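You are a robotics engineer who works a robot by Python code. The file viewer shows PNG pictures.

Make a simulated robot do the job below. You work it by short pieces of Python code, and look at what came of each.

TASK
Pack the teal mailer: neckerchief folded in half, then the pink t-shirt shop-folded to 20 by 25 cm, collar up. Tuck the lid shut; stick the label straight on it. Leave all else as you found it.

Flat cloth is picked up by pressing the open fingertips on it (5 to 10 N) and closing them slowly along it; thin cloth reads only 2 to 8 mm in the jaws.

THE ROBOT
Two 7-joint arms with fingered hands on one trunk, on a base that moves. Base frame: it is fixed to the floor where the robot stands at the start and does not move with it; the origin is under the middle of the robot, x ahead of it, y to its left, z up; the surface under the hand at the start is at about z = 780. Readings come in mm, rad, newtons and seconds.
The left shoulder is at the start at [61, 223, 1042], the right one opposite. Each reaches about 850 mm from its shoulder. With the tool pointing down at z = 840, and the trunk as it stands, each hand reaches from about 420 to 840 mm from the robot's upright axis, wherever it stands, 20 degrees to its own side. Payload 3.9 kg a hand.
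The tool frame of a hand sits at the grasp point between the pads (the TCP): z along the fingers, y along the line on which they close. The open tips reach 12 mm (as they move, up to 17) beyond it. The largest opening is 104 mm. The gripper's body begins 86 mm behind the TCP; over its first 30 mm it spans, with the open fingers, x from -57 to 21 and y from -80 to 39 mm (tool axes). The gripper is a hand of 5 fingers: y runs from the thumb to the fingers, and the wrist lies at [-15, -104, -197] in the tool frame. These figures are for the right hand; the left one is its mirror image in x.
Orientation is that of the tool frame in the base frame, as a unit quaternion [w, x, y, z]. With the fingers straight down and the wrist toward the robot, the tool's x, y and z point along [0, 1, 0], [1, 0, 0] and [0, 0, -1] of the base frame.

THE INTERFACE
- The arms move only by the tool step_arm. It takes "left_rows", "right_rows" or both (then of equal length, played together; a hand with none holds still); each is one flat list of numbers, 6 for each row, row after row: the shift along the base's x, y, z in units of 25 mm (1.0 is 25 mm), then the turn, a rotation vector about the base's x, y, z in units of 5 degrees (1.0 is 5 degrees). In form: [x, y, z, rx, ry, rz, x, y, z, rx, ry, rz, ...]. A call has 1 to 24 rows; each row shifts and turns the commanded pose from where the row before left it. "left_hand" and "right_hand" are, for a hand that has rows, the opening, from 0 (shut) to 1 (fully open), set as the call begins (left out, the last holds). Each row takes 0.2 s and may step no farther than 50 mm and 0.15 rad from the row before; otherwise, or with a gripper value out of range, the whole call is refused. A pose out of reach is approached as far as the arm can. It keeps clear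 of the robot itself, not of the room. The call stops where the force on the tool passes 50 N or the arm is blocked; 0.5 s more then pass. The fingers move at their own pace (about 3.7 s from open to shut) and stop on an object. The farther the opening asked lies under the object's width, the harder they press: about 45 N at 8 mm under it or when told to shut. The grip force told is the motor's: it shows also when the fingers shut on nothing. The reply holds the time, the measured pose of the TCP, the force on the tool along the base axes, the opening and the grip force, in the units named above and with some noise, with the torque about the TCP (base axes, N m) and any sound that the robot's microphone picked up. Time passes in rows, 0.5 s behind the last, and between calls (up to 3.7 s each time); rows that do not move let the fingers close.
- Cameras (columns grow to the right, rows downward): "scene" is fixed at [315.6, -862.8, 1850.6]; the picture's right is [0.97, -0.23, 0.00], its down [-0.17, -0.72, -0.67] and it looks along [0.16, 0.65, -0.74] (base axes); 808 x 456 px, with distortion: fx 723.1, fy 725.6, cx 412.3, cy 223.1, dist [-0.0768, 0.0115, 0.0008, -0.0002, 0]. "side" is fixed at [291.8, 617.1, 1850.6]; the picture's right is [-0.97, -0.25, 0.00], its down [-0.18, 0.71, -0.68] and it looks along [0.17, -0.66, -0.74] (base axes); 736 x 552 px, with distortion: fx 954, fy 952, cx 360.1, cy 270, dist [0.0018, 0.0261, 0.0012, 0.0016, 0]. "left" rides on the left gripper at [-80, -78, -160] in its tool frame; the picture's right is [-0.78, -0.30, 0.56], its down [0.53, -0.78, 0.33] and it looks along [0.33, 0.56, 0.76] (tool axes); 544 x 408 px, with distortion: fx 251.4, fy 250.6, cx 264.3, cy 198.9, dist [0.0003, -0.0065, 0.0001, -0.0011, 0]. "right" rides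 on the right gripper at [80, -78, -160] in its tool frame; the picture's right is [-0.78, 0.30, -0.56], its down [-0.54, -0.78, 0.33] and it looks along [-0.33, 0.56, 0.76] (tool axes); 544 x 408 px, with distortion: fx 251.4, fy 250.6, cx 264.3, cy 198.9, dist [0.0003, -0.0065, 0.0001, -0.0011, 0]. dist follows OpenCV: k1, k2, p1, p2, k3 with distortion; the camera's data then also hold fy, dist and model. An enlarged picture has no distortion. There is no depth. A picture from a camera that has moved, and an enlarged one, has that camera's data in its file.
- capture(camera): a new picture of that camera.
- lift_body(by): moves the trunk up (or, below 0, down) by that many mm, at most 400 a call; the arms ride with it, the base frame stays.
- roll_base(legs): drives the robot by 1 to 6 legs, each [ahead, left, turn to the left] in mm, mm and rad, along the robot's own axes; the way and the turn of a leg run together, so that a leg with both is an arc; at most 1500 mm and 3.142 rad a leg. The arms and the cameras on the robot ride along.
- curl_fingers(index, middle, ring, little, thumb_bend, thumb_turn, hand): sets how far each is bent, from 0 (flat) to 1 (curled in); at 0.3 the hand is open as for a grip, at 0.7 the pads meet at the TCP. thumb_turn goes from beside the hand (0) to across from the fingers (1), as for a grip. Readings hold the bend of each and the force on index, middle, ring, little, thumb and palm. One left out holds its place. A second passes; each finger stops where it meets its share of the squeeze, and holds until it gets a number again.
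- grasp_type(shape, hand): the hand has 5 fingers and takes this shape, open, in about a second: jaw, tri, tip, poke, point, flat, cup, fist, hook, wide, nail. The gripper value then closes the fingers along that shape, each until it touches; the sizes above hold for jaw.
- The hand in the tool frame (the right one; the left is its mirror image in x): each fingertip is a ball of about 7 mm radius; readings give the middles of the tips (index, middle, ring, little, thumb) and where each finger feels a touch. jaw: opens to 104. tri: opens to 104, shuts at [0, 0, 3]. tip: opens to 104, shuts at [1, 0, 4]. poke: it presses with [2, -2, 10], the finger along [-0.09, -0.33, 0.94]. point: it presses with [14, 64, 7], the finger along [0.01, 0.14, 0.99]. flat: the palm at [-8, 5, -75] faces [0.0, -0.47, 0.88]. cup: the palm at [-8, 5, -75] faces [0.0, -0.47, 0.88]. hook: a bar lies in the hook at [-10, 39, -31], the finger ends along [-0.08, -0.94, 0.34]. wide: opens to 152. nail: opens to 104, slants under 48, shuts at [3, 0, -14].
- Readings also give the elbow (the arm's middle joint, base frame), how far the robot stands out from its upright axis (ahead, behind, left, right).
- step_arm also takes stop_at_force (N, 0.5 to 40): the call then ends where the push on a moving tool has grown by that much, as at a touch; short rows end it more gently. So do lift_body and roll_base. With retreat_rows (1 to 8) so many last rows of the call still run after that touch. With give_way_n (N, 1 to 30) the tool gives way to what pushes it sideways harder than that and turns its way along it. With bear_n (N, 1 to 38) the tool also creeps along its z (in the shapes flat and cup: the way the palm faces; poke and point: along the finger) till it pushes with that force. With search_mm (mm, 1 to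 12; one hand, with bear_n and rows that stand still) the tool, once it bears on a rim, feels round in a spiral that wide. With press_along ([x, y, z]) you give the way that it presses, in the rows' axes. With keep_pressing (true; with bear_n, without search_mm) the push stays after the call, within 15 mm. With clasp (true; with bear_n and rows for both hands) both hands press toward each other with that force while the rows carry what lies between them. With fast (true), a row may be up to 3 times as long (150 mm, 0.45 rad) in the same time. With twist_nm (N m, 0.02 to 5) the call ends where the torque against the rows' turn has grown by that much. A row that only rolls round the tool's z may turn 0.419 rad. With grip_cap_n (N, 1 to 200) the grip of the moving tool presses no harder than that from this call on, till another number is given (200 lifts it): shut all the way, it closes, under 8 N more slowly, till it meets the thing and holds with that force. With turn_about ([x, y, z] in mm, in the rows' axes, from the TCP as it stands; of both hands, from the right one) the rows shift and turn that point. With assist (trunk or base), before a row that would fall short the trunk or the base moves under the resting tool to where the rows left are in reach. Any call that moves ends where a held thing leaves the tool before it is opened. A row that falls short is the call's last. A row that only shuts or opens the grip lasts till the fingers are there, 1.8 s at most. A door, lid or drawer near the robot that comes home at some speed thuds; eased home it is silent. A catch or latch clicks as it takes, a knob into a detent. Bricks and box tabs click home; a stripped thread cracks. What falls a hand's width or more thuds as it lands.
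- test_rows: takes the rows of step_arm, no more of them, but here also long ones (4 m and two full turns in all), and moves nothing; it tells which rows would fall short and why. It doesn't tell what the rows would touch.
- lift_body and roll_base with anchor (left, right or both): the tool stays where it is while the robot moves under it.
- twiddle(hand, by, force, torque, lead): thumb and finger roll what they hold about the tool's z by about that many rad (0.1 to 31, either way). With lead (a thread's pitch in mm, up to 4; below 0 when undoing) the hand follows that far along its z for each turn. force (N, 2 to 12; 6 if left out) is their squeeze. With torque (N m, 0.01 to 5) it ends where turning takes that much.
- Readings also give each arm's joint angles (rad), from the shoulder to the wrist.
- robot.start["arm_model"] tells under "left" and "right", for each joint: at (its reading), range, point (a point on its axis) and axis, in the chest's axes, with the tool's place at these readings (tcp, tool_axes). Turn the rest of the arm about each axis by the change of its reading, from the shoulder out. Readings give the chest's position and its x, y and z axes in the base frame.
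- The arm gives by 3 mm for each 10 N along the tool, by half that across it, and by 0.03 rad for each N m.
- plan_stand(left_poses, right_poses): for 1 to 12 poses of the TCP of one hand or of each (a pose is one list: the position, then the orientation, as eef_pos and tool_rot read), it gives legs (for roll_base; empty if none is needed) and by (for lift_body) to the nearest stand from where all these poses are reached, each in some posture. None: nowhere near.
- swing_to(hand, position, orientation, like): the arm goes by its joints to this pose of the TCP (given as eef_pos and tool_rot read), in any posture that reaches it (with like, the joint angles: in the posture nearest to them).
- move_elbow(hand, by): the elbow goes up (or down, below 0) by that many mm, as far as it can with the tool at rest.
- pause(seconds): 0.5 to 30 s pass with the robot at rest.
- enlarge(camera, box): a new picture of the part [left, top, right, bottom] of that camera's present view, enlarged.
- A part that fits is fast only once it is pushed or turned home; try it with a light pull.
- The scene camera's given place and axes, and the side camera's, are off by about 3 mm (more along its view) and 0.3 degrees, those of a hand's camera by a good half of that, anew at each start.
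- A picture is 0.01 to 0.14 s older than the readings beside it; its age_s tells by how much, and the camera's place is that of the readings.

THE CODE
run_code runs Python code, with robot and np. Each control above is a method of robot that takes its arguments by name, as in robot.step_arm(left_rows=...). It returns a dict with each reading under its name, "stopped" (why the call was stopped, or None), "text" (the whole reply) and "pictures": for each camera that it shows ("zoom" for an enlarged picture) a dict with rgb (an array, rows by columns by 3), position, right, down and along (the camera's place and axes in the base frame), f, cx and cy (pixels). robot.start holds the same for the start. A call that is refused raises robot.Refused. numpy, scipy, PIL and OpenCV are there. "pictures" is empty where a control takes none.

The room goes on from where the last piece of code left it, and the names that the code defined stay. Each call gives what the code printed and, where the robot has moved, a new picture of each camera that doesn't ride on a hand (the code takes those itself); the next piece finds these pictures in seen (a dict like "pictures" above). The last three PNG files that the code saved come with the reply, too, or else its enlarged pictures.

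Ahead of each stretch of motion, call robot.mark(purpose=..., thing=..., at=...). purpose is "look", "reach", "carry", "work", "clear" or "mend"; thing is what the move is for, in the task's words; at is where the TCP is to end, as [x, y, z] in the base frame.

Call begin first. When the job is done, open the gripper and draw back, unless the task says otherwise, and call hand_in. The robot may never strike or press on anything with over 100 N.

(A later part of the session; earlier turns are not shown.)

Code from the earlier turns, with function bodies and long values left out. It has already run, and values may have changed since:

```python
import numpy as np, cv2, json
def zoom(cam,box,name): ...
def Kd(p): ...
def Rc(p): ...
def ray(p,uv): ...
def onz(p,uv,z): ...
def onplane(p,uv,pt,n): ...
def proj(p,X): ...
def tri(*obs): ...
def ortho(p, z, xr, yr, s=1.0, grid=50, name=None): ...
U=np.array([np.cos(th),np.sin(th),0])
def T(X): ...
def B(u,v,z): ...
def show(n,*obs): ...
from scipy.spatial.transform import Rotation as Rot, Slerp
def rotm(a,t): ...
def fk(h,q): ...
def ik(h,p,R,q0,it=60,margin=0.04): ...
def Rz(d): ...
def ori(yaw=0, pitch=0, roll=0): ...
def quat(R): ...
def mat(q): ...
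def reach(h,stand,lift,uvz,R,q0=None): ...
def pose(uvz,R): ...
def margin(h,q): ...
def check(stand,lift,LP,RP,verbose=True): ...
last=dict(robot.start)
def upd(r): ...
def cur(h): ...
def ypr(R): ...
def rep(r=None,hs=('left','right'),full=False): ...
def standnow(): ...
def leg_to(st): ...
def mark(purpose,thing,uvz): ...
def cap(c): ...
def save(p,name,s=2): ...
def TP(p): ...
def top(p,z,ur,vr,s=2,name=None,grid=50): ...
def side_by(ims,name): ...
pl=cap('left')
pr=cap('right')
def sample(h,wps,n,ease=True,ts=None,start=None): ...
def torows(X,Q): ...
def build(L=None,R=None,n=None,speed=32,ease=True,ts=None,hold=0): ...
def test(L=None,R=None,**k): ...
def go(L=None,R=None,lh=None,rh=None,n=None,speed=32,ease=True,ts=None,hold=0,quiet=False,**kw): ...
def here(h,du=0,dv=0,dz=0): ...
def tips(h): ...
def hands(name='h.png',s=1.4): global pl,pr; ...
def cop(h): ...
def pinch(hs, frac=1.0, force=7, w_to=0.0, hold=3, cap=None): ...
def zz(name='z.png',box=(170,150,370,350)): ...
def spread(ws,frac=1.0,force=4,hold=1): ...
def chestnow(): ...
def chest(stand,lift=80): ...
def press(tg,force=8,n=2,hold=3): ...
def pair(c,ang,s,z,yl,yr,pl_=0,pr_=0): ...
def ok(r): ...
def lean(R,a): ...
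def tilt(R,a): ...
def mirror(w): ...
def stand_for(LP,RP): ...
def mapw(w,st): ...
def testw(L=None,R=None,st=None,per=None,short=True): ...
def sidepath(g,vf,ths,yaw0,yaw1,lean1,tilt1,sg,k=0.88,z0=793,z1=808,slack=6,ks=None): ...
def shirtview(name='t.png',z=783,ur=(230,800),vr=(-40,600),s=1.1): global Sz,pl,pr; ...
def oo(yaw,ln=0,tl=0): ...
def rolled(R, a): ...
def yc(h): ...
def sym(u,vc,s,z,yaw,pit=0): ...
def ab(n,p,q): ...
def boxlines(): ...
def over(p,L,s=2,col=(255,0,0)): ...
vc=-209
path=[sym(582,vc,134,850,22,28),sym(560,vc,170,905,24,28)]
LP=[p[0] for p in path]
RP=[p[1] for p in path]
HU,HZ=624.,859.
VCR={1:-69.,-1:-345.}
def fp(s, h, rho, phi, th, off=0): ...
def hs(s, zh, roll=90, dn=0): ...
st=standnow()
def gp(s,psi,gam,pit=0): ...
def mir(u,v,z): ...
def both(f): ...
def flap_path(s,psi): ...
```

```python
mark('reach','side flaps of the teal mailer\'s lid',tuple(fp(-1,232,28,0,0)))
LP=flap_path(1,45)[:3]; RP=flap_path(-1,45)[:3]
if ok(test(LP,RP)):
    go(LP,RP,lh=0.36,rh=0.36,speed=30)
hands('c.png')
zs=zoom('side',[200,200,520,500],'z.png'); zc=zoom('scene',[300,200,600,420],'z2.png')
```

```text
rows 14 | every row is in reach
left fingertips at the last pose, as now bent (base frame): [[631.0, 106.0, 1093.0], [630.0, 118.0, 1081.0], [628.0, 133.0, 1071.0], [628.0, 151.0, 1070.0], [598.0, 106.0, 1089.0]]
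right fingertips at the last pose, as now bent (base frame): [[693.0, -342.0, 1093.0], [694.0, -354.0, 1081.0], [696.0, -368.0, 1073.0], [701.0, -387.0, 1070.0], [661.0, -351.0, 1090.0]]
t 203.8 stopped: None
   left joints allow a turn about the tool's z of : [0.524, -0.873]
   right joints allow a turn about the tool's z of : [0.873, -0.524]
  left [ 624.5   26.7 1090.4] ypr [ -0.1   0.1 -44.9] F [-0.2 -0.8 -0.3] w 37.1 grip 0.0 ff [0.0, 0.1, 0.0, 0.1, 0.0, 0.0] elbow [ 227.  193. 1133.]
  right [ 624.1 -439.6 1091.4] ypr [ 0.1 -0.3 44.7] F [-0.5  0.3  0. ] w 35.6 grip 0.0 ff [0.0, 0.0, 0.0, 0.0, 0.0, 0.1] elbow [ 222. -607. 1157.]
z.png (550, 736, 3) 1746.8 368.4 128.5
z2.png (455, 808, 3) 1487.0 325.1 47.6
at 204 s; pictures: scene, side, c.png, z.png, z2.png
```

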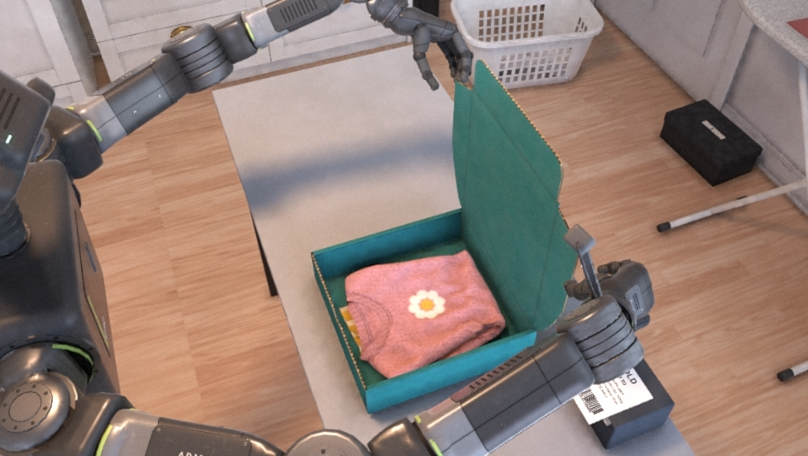

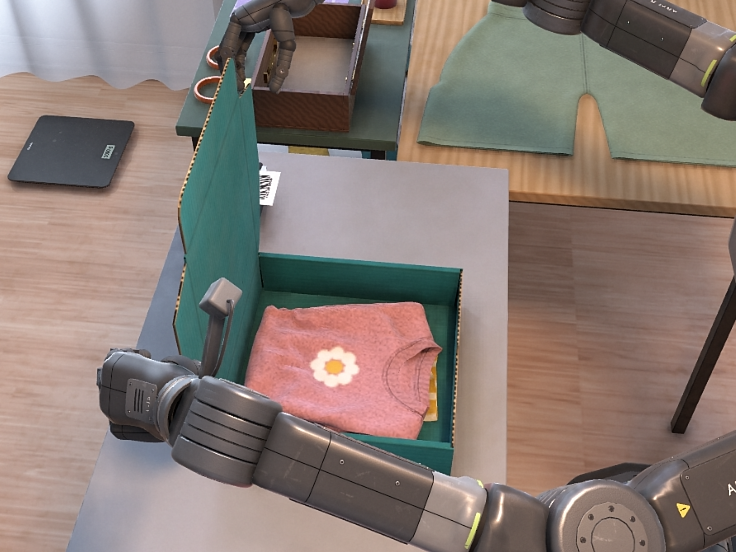

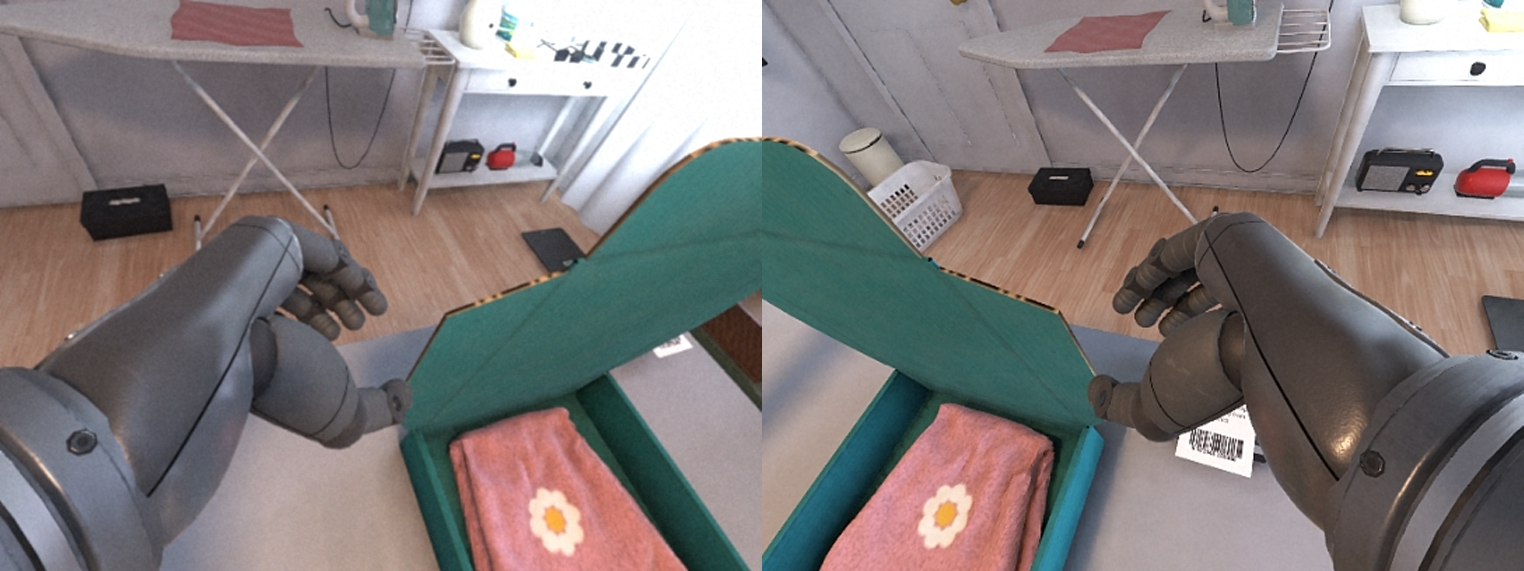

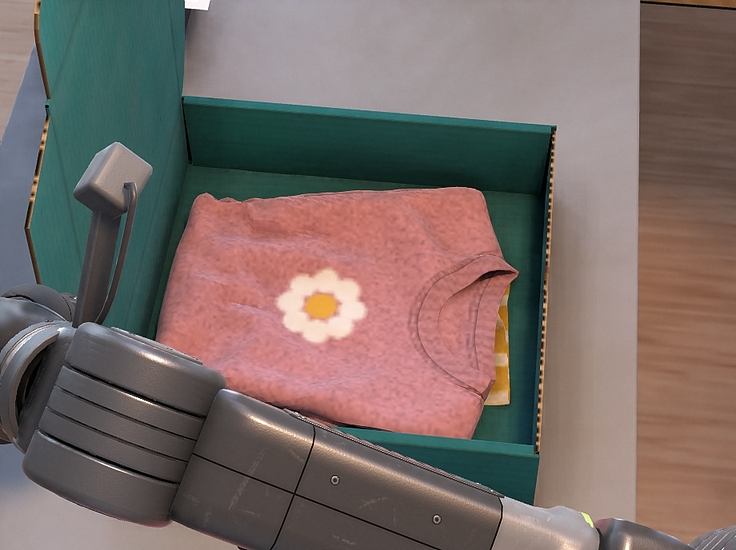

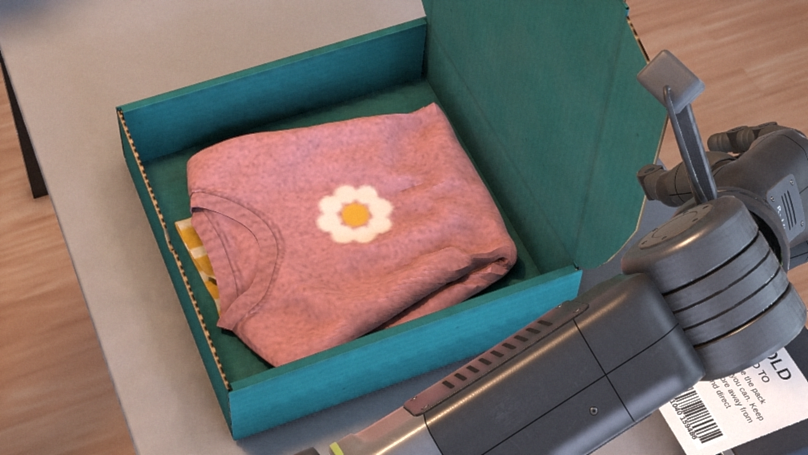

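```python
show('daisy',(zs,(320,305)),(zc,(355,213)))
show('neckR',(zs,(518,272)),(zc,(218,325)))
show('neckL',(zs,(494,380)),(zc,(190,207)))
show('foldR',(zs,(197,197)),(zc,(516,250)))
show('boxFL',(zs,(538,452)),(zc,(118,107)))
show('boxFR',(zs,(556,127)),(zc,(230,390)))
A=top(zs,805,(310,640),(-370,-40),2.2,None,25); Bm=top(zc,805,(310,640),(-370,-40),2.2,None,25)
side_by([np.array(A),np.array(Bm)],'t.png')
s=1.4
for nm,p,pts in (('L',pl,[(447,314),(572,264),(585,260)]),('R',pr,[(1061-762,311),(940-762,266),(928-762,259)])):
    for q in pts: print(nm,T(onplane(p,(q[0]/s,q[1]/s),B(624,0,0),U)))
show('LflapTop',(pl,(447/s,314/s)),(cap('side'),(175,320)))
```

```text
daisy [ 519.  -133.9  806.7] table [ 496.  -203.1  806.7] [1.0, 1.0]
neckR [ 383.6 -209.3  795.9] table [ 351.6 -259.4  795.9] [0.6, 0.6]
neckL [380.8 -97.4 810.7] table [ 364.1 -148.2  810.7] [0.1, 0.1]
foldR [ 639.1 -206.9  812.9] table [ 605.1 -291.7  812.9] [0.4, 0.4]
boxFL [336.4 -14.3 860.9] table [331.3 -59.8 860.9] [0.9, 0.9]
boxFR [ 377.2 -305.9  859.6] table [ 332.2 -354.3  859.6] [0.0, 0.0]
L [ 624.    -8.9 1111.3]
L [ 624.   -73.2 1139.1]
L [ 624.   -80.7 1140.8]
R [ 624.  -406.9 1114.5]
R [ 624.  -342.9 1137.7]
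R [ 624.  -338.4 1142.5]
LflapTop [ 616.    79.3 1122.1] table [ 621.1   -5.  1122.1] [3.0, 3.0]
at 204 s; pictures: t.png
```

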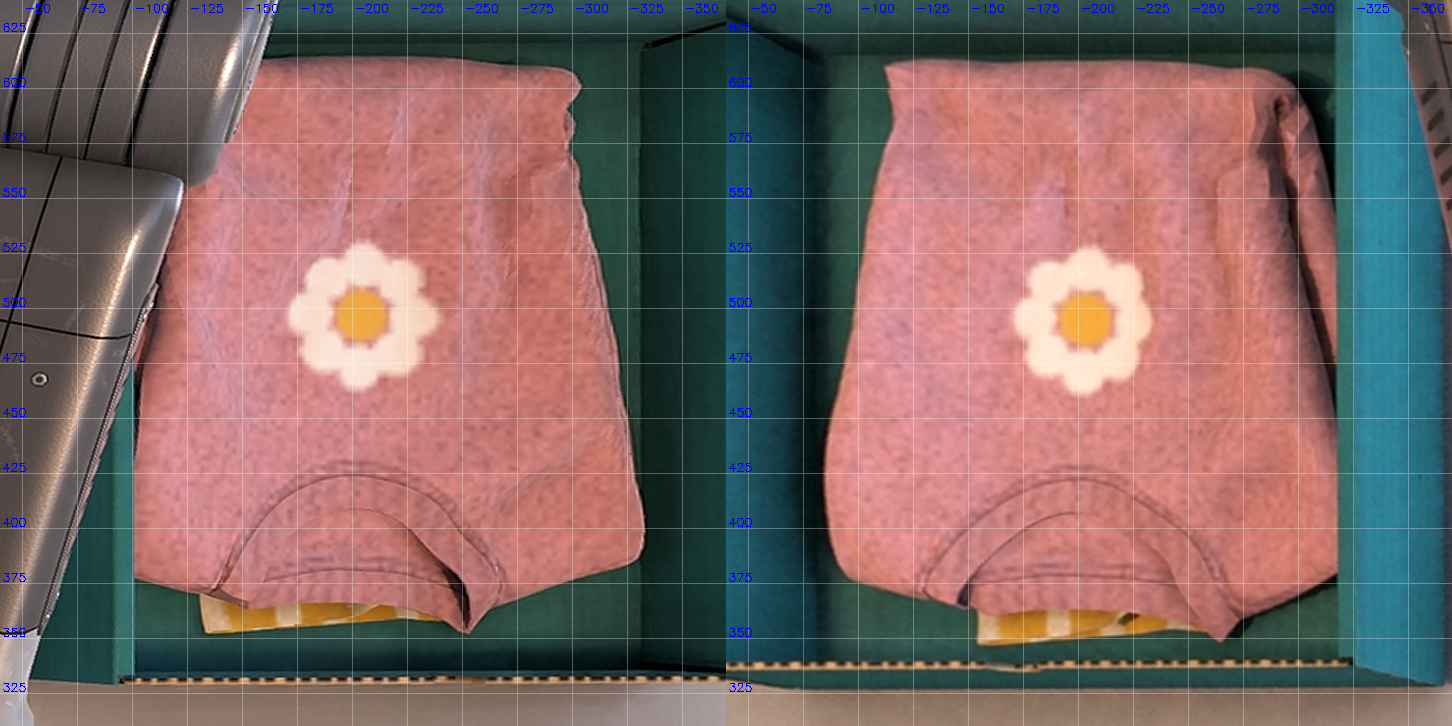

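```python
def pad(s,back=20,inw=0,yw=0):
    # flat hand, fingers down, palm toward the box's middle; back: wrist leans toward the robot; inw: fingertips slant inward
    return Rz(yw*s)@tilt(lean(ori(s*90,-62),s*inw),back)
for back in (10,25,40):
    q=last['right_joint angles']; print('back',back)
    R=pad(-1,back); print(np.round([T(R@np.array(x)) for x in ([0,88,47],[0,-47,88],[100,0,0])]))
    tip=np.array([-11,106,-19.])
    for X in [(450,-345,960),(430,-334,880),(430,-334,792),(430,-295,792)]:
        P=np.array(X)-T(R@tip)
        q,ep,er,pts=reach('right',st,80,tuple(P),R,q)
        print(np.round(P),'err %.1f %.1f'%(ep,er),q.round(2),'elbow',pts[3].round(),'wrist',pts[5].round())
z1=zoom('scene',[320,230,530,400],'z.png'); z2=zoom('side',[230,280,470,460],'z2.png')
```

```text
back 10
[[ 17.   0. -98.]
 [ -0. 100.   0.]
 [ 98.   0.  17.]]
[ 446. -278. 1045.] err 0.1 0.0 [ 1.96  0.75 -1.72  1.65  1.96 -1.18  2.41] elbow [ 197. -628. 1205.] wrist [ 399. -404. 1225.]
[ 426. -268.  965.] err 0.1 0.0 [ 1.86  0.77 -1.8   1.78  1.82 -1.    2.49] elbow [ 199. -634. 1176.] wrist [ 379. -393. 1145.]
[ 426. -268.  877.] err 0.1 0.0 [ 1.71  0.75 -1.88  1.76  1.69 -0.84  2.48] elbow [ 208. -629. 1138.] wrist [ 379. -393. 1057.]
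[ 426. -228.  877.] err 0.0 0.0 [ 1.71  0.65 -1.88  1.74  1.65 -0.83  2.58] elbow [ 227. -602. 1140.] wrist [ 379. -354. 1057.]
back 25
[[ 42.   0. -90.]
 [ -0. 100.   0.]
 [ 91.   0.  42.]]
[ 424. -278. 1041.] err 0.0 0.0 [ 1.97  0.88 -1.73  1.95  1.64 -0.99  2.59] elbow [ 169. -659. 1197.] wrist [ 332. -404. 1203.]
[ 404. -268.  961.] err 0.2 0.0 [ 1.85  0.88 -1.84  2.06  1.39 -0.85  2.75] elbow [ 176. -659. 1169.] wrist [ 312. -393. 1123.]
[ 404. -268.  873.] err 0.2 0.0 [ 1.68  0.84 -1.93  2.01  1.14 -0.71  2.84] elbow [ 187. -652. 1129.] wrist [ 312. -393. 1035.]
[ 404. -228.  873.] err 0.0 0.0 [ 1.66  0.73 -1.9   1.99  1.07 -0.75  2.96] elbow [ 211. -624. 1125.] wrist [ 312. -354. 1035.]
back 40
[[ 64.   0. -76.]
 [ -0. 100.   0.]
 [ 77.   0.  64.]]
[ 404. -278. 1032.] err 0.0 0.0 [ 1.87  0.98 -1.7   2.2   1.17 -0.9   2.82] elbow [ 151. -680. 1170.] wrist [ 274. -404. 1164.]
[ 384. -268.  952.] err 0.0 0.0 [ 1.58  0.97 -1.66  2.26  0.83 -0.91  2.96] elbow [ 157. -678. 1113.] wrist [ 254. -393. 1084.]
[ 384. -268.  864.] err 0.0 0.0 [ 1.24  0.94 -1.58  2.17  0.56 -0.84  2.96] elbow [ 148. -672. 1046.] wrist [ 254. -393.  996.]
[ 384. -228.  864.] err 0.0 0.0 [ 1.14  0.81 -1.47  2.15  0.53 -0.97  2.95] elbow [ 166. -643. 1014.] wrist [ 254. -354.  996.]
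z.png (455, 808, 3) 1931.7 369.7 -18.5
z2.png (550, 736, 3) 2912.2 399.0 -30.6
at 204 s; pictures: z.png, z2.png
```

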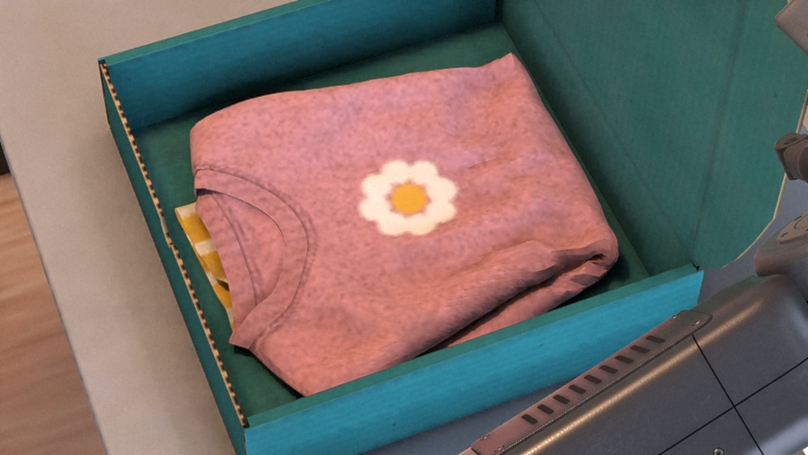

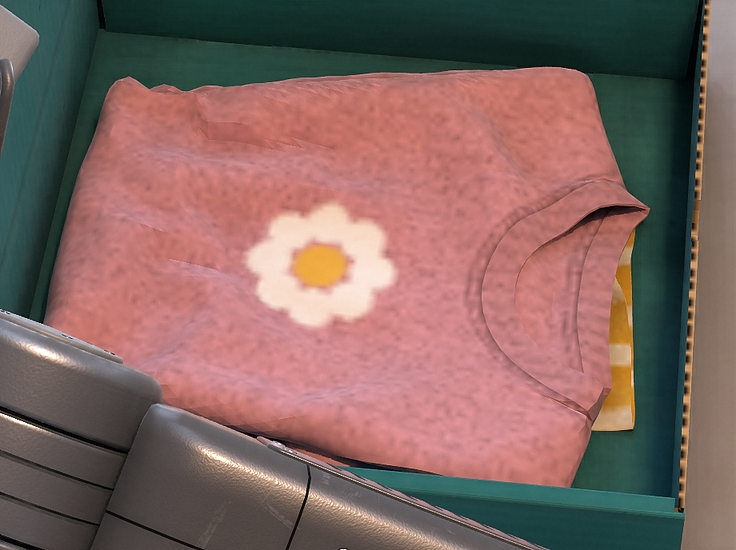

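```python
show('daisy',(z1,(408,198)),(z2,(320,264)))
show('shR',(z1,(303,395)),(z2,(588,76)))
show('shL',(z1,(194,128)),(z2,(569,485)))
show('foldL',(z1,(511,55)),(z2,(45,320)))
show('foldR',(z1,(608,240)),(z2,(125,80)))
a=robot.enlarge(camera='left',box=[290,270,510,408])['pictures']['zoom']; b=robot.enlarge(camera='right',box=[20,270,240,408])['pictures']['zoom']
side_by([cv2.resize(x['rgb'],None,fx=1.4,fy=1.4,interpolation=cv2.INTER_CUBIC) for x in(a,b)],'z2.png')
A=top(a,800,(400,640),(-370,-40),2.2,None,25); Bm=top(b,800,(400,640),(-370,-40),2.2,None,25)
side_by([np.array(A),np.array(Bm)],'t.png')
```

```text
daisy [ 518.5 -134.5  805.8] table [ 495.4 -203.6  805.8] [1.0, 1.0]
shR [ 421.5 -266.4  812.6] table [ 381.4 -321.1  812.6] [3.7, 3.7]
shL [388.4 -46.7 809.8] table [378.5 -99.  809.8] [1.1, 1.1]
foldL [614.4 -54.6 836. ] table [ 601.3 -137.5  836. ] [4.1, 4.1]
foldR [ 632.4 -205.8  818.6] table [ 598.6 -289.7  818.6] [0.5, 0.5]
at 204 s; pictures: z2.png, t.png
```

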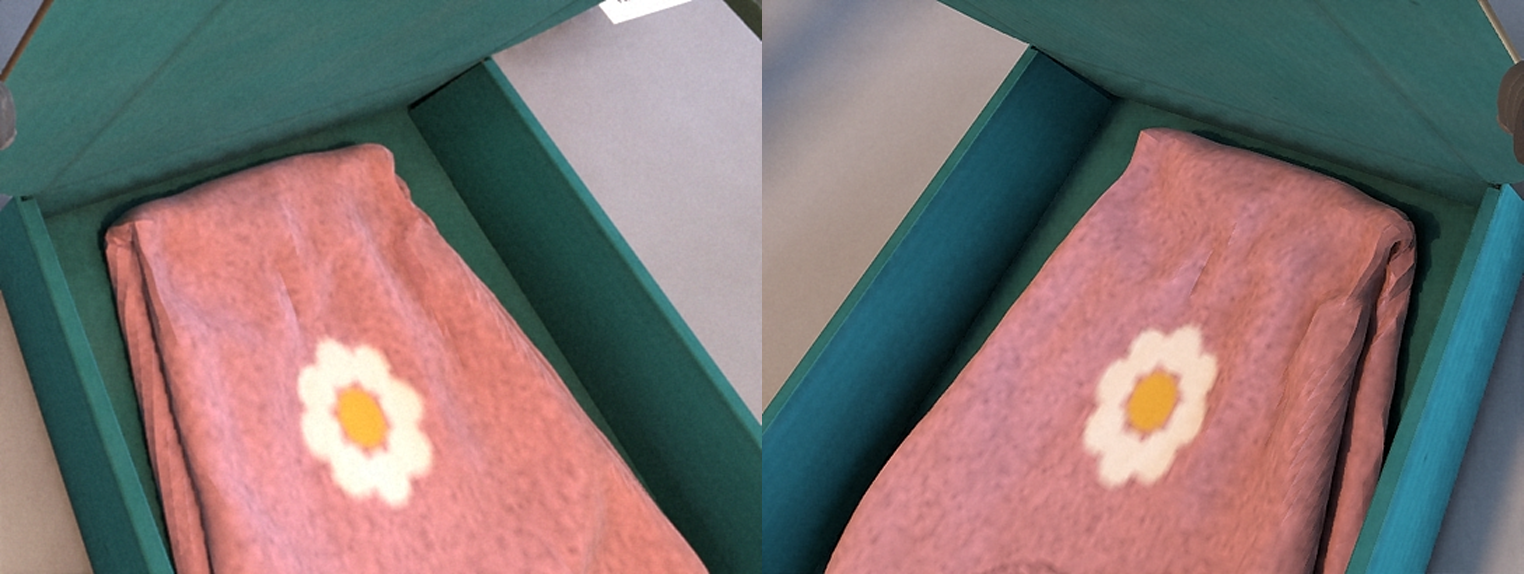

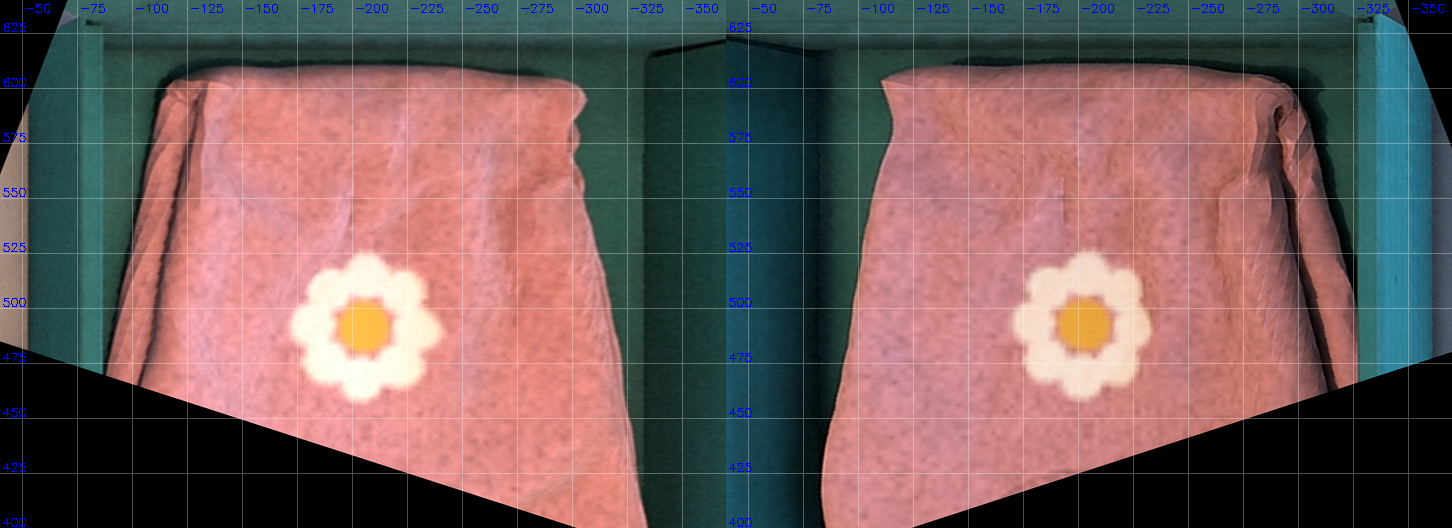

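```python
mark('mend','pink t-shirt (pat the side folds in to 20 cm)',(420,-240,875))
try:
    r=upd(robot.grasp_type(shape='flat',hand='both'))
except robot.Refused as e:
    print('refused',e)
    upd(robot.grasp_type(shape='flat',hand='left')); r=upd(robot.grasp_type(shape='flat',hand='right'))
rep(r,full=True)
print(last['right_bend'])
a_=np.array([0,.883,.469]); n_=np.array([0,-.469,.883])
for t in last['right_fingertips']: print(t[0],round(np.dot(t,a_),1),round(np.dot(t,n_),1))
hands('c.png'); z=zoom('scene',[520,180,720,380],'z.png'); z=zoom('side',[60,280,260,480],'z2.png')
```

```text
refused no such shape or hand
t 205.6 stopped: None
  left [ 624.5   26.6 1090.4] ypr [ -0.1   0.1 -44.9] F [-0.3 -0.6 -0.5] w 0.0 grip 0.1 ff [0.0, 0.0, 0.0, 0.0, 0.1, 0.1] elbow [ 227.  193. 1133.]
     tips [[-12.0, 96.5, -24.5], [10.9, 106.4, -19.0], [32.3, 97.4, -24.0], [55.1, 76.8, -35.9], [-40.8, 55.7, -46.5]] q [1.63, 0.595, -1.084, 0.789, 1.789, -1.098, 0.346]
  right [ 624.3 -439.8 1091.3] ypr [-0.1 -0.3 44.7] F [-0.5  0.2  0.1] w 96.1 grip 0.0 ff [0.1, 0.0, 0.0, 0.1, 0.0, 0.0] elbow [ 222. -607. 1157.]
     tips [[11.7, 93.1, -22.8], [-11.2, 104.0, -16.8], [-32.1, 93.8, -19.1], [-52.5, 68.6, -30.6], [44.3, 55.1, -47.7]] q [1.735, 0.658, -1.365, 0.785, 2.035, -1.026, 0.295]
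[0.03, 0.02, 0.03, 0.12, 0.33, 0.04]
11.7 71.5 -63.8
-11.2 84.0 -63.6
-32.1 73.9 -60.9
-52.5 46.2 -59.2
44.3 26.3 -68.0
z.png (455, 808, 3) 1624.6 -69.1 98.1
z2.png (550, 736, 3) 2620.6 918.1 -27.3
at 206 s; pictures: scene, side, c.png, z.png, z2.png
```

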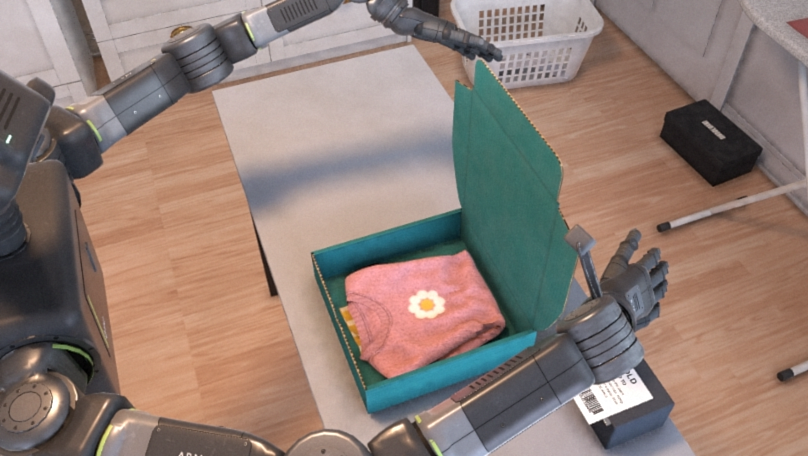

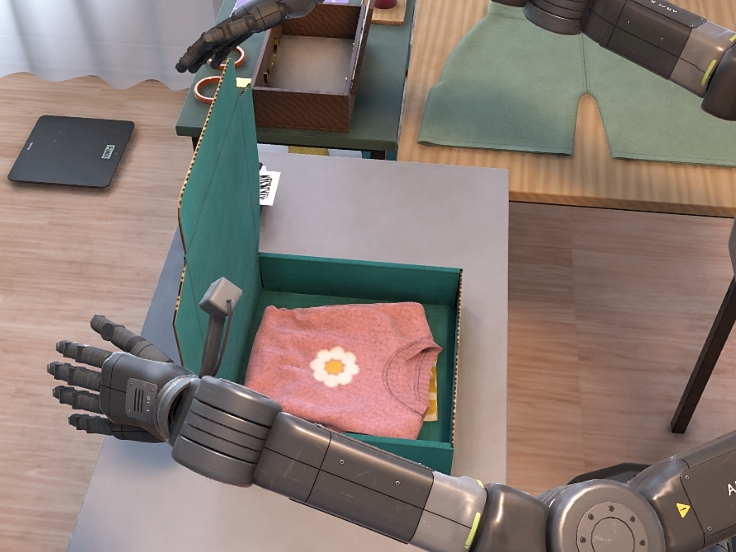

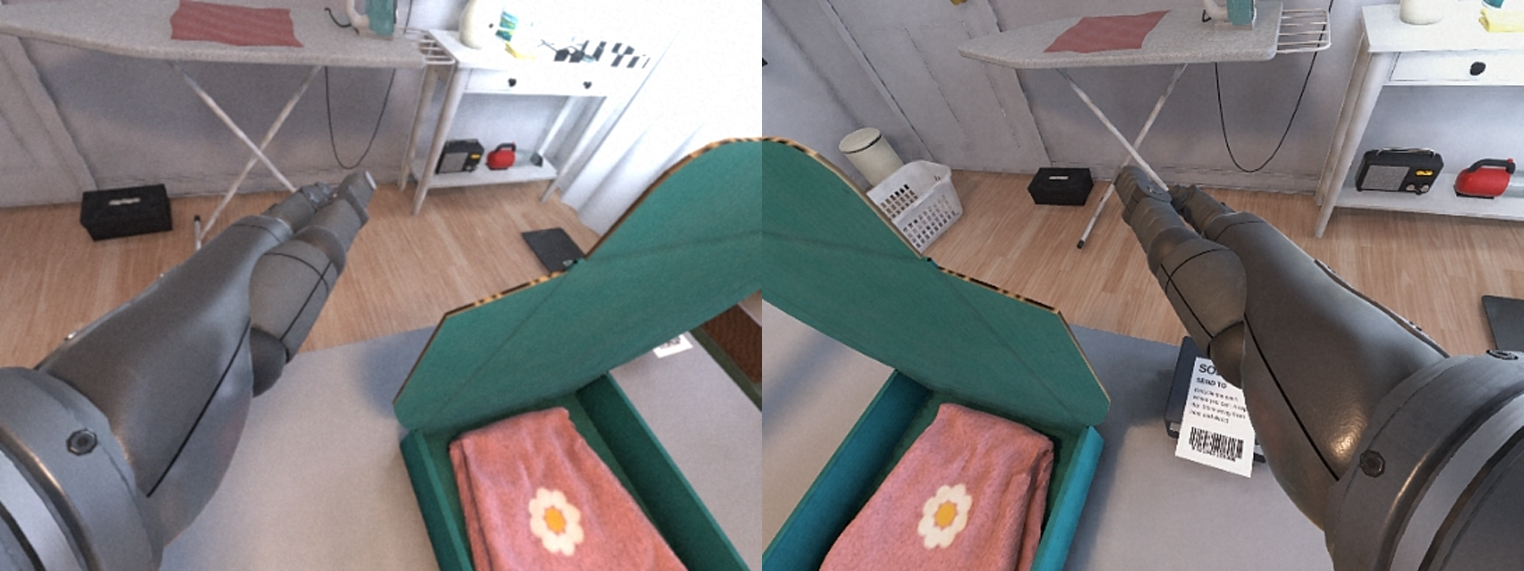

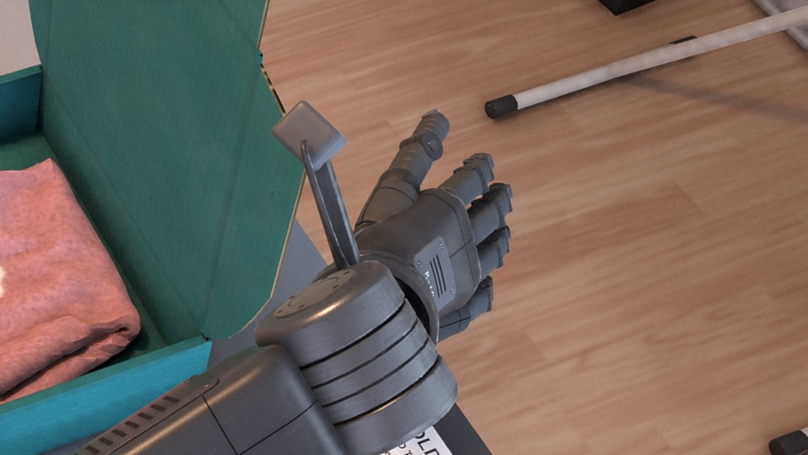

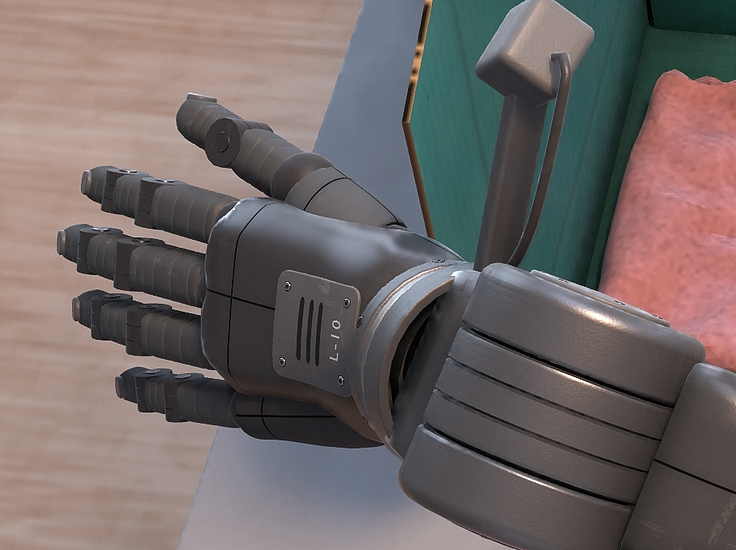

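```python
def padw(s,u,half,z,back=20,inw=-8,c=-207.3):
    R=pad(s,back,inw); h='left' if s==1 else 'right'
    tip=np.array([11.*s,106,-19.])
    return (tuple(np.array([u,c+s*half,z])-T(R@tip)),R)
def slerp(Ra,Rb,t): return Slerp([0,1],Rot.from_matrix(np.array([Ra,Rb])))(t).as_matrix()
def P1(s):
    h='left' if s==1 else 'right'; R0_=cur(h)[1]; e=padw(s,432,127,880)
    return [((515,-207+s*215,1065),slerp(R0_,e[1],0.3)),e]
LP,RP=P1(1),P1(-1)
X,Q=sample('right',RP,14)
for x,R in zip(X,Q): print(T(x).round(),[tuple(T(x+R@np.array(t)).round().astype(int).tolist()) for t in (last['right_fingertips'][1],last['right_fingertips'][4])])
def P2(s): return [padw(s,432,127,793),padw(s,432,97,793,inw=10)]
r=testw(LP+P2(1),RP+P2(-1))
```

```text
[ 624. -440. 1091.] [(728, -459, 1095), (680, -442, 1156)]
[ 613. -438. 1090.] [(716, -461, 1091), (670, -442, 1153)]
[ 598. -436. 1087.] [(701, -462, 1085), (657, -443, 1149)]
[ 579. -433. 1084.] [(680, -464, 1077), (639, -443, 1143)]
[ 554. -429. 1078.] [(653, -466, 1065), (617, -444, 1133)]
[ 527. -424. 1070.] [(621, -468, 1048), (592, -446, 1120)]
[ 501. -418. 1059.] [(588, -470, 1028), (569, -447, 1102)]
[ 477. -403. 1044.] [(554, -463, 1003), (545, -441, 1080)]
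[ 456. -380. 1028.] [(521, -446, 977), (522, -427, 1055)]
[ 440. -352. 1010.] [(493, -423, 952), (503, -407, 1030)]
[ 429. -324.  994.] [(470, -398, 930), (488, -385, 1007)]
[ 423. -300.  980.] [(454, -375, 912), (478, -365, 988)]
[ 419. -282.  969.] [(444, -357, 898), (471, -349, 973)]
[ 418. -268.  960.] [(437, -343, 888), (467, -337, 962)]
[ 417. -257.  954.] [(432, -331, 880), (464, -328, 954)]
per 6 | every row is in reach
at 206 s; pictures: scene, side
```

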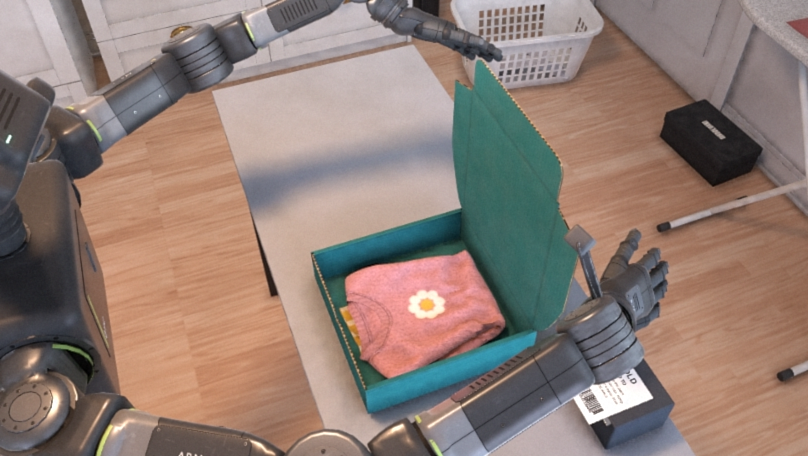

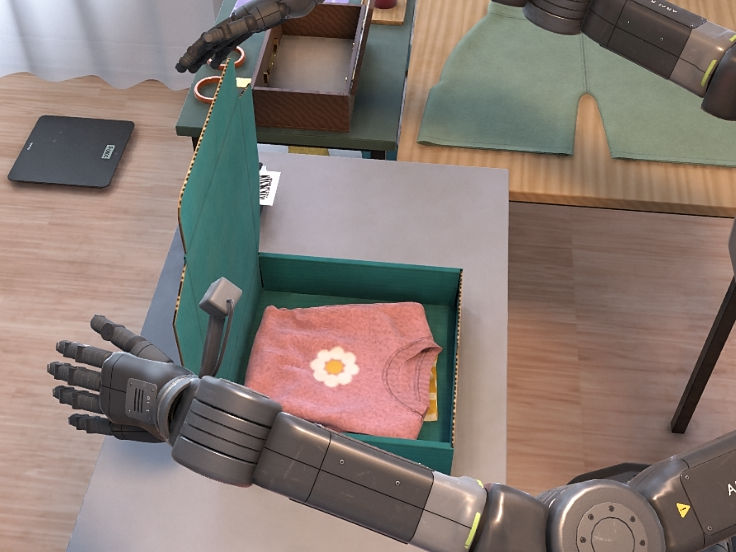

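```python
if ok(test(LP,RP)):
    go(LP,RP,speed=30)
print(tips('left'),tips('right'),last['right_joint angles'],last['left_joint angles'])
hands('c.png'); zs=zoom('side',[200,200,520,500],'z.png'); zc=zoom('scene',[300,200,600,420],'z2.png')
```

```text
rows 16 | every row is in reach
left fingertips at the last pose, as now bent (base frame): [[456.0, -20.0, 899.0], [438.0, -21.0, 881.0], [416.0, -25.0, 883.0], [386.0, -32.0, 898.0], [468.0, -24.0, 952.0]]
right fingertips at the last pose, as now bent (base frame): [[488.0, -265.0, 900.0], [472.0, -270.0, 881.0], [449.0, -270.0, 883.0], [420.0, -267.0, 900.0], [504.0, -262.0, 955.0]]
t 209.3 stopped: None
   left joints allow a turn about the tool's z of : [6.283, -1.396]
   right joints allow a turn about the tool's z of : [1.396, -1.92]
  left [ 416.4 -158.8  953.8] ypr [ 90.  -54.  -19.9] F [-0.7 -0.5 -0.9] w 0.0 grip 0.0 ff [0.1, 0.0, 0.1, 0.1, 0.0, 0.0] elbow [ 211.  216. 1106.]
  right [ 416.4 -256.1  953.3] ypr [-90.2 -54.   20.1] F [-0.5 -0.1 -0.1] w 96.1 grip 0.1 ff [0.0, 0.0, 0.0, 0.0, 0.0, 0.0] elbow [ 205. -628. 1174.]
[[449.4 -82.3 898. ]
 [431.7 -80.9 879.6]
 [408.1 -82.1 881.9]
 [378.6 -84.6 896.4]
 [460.9 -88.5 951. ]] [[ 448.3 -331.6  897.4]
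 [ 431.5 -333.3  879. ]
 [ 407.8 -332.8  881.2]
 [ 379.8 -329.3  896.7]
 [ 461.4 -328.3  951.2]] [1.841, 0.735, -1.78, 1.955, 1.435, -1.047, 2.806] [1.553, 0.686, -1.421, 1.927, 1.312, -1.279, 2.765]
z.png (550, 736, 3) 1746.8 368.4 128.5
z2.png (455, 808, 3) 1487.0 325.1 47.6
at 209 s; pictures: scene, side, c.png, z.png, z2.png
```

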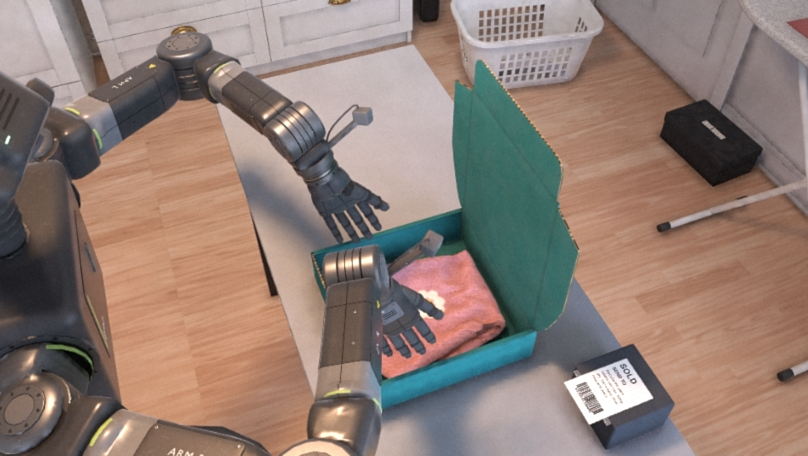

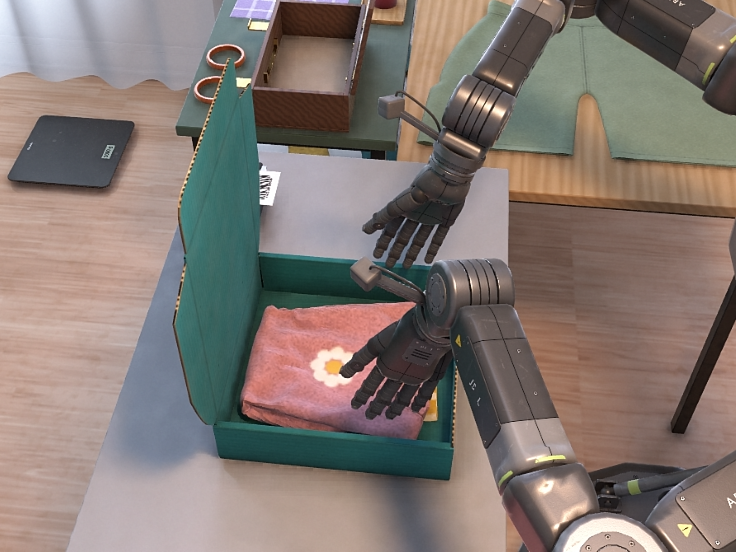

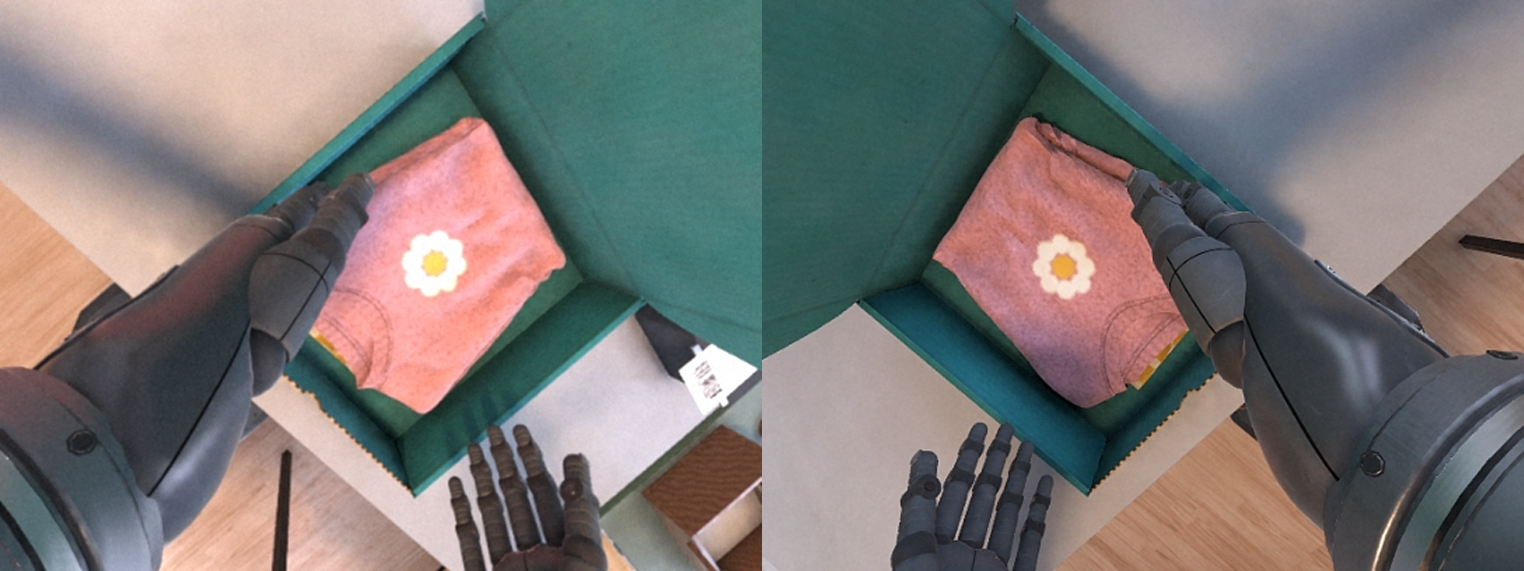

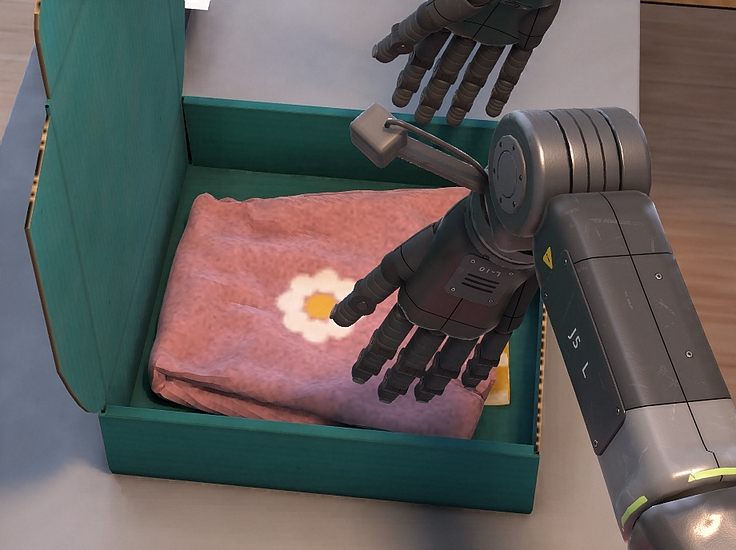

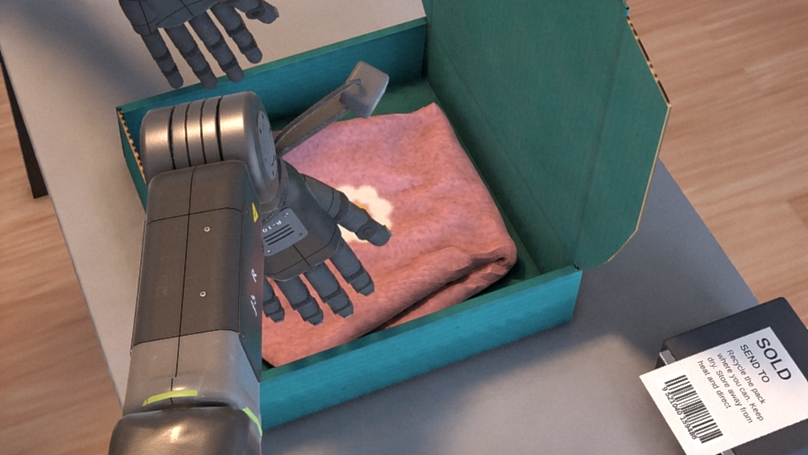

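```python
a=robot.enlarge(camera='left',box=[150,0,450,300])['pictures']['zoom']; b=robot.enlarge(camera='right',box=[80,0,380,300])['pictures']['zoom']
print(T(a['position']),T(b['position']))
ims=[top(a,859,(400,640),(-170,-30),3,None,10),top(a,795,(400,640),(-170,-30),3,None,10),top(b,795,(400,640),(-385,-245),3,None,10),top(b,859,(400,640),(-385,-245),3,None,10)]
side_by([np.array(x) for x in ims],'t.png')
```

```text
[ 439.   -75.4 1128.1] [ 436.7 -339.1 1128.9]
at 209 s; pictures: t.png
```

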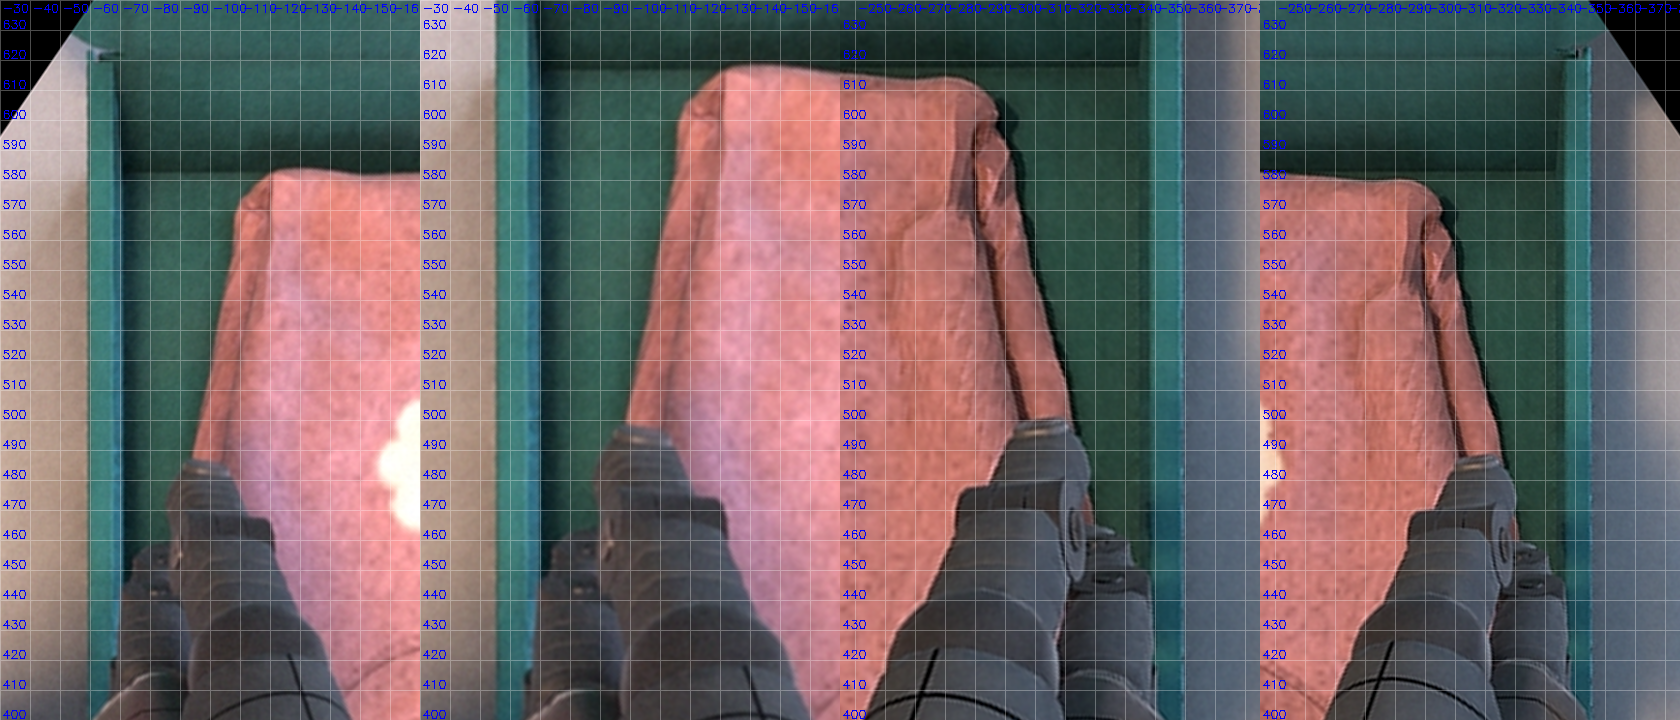

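```python
LP=[padw(1,434,126.5,790)]; RP=[padw(-1,434,127.5,790)]
if ok(test(LP,RP)):
    go(LP,RP,speed=12,stop_at_force=4)
print(tips('left'),tips('right'))
hands('c.png'); zs=zoom('side',[200,200,520,500],'z.png'); zc=zoom('scene',[300,200,600,420],'z2.png')
```

```text
rows 2 | every row is in reach
left fingertips at the last pose, as now bent (base frame): [[458.0, -19.0, 809.0], [441.0, -20.0, 791.0], [418.0, -25.0, 793.0], [389.0, -32.0, 808.0], [471.0, -23.0, 862.0]]
right fingertips at the last pose, as now bent (base frame): [[493.0, -269.0, 809.0], [476.0, -273.0, 791.0], [452.0, -276.0, 793.0], [423.0, -277.0, 809.0], [504.0, -263.0, 862.0]]
t 213.3 stopped: stopped in row 8 (right hand): the force on the tool changed by as much as was asked; the commanded pose now lies on the row's line, as far along as the tool got
   left_touch : [None, [10.1, 77.6, -60.7], None, None, None]
   right_touch : [None, [-9.8, 77.4, -58.1], None, None, None]
   left joints allow a turn about the tool's z of : [6.283, -1.571]
   right joints allow a turn about the tool's z of : [1.571, -1.745]
   stopped in row 8 (right hand) : the force on the tool changed by as much as was asked; the commanded pose now lies on the row's line, as far along as the tool got
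  left [ 417.7 -159.9  872.9] ypr [ 90.  -54.3 -19.9] F [-0.5 -3.3 -1.8] w 0.0 grip 0.1 ff [0.0, 2.5, 0.0, 0.0, 0.0, 0.1] elbow [ 205.  214. 1068.]
  right [ 418.5 -255.2  874.2] ypr [-90.3 -54.2  20.2] F [-0.7  3.4 -0.7] w 96.1 grip 0.1 ff [0.1, 2.6, 0.1, 0.0, 0.1, 0.0] elbow [ 213. -622. 1134.]
[[450.7 -83.6 816.7]
 [431.9 -82.4 799.2]
 [409.4 -83.5 800.7]
 [379.9 -85.9 815.2]
 [462.2 -89.6 869.8]] [[ 450.5 -330.5  818. ]
 [ 433.7 -332.1  799.6]
 [ 410.  -331.5  801.7]
 [ 382.  -328.1  817.2]
 [ 463.6 -327.3  871.8]]
z.png (550, 736, 3) 1746.8 368.4 128.5
z2.png (455, 808, 3) 1487.0 325.1 47.6
at 214 s; pictures: scene, side, c.png, z.png, z2.png
```

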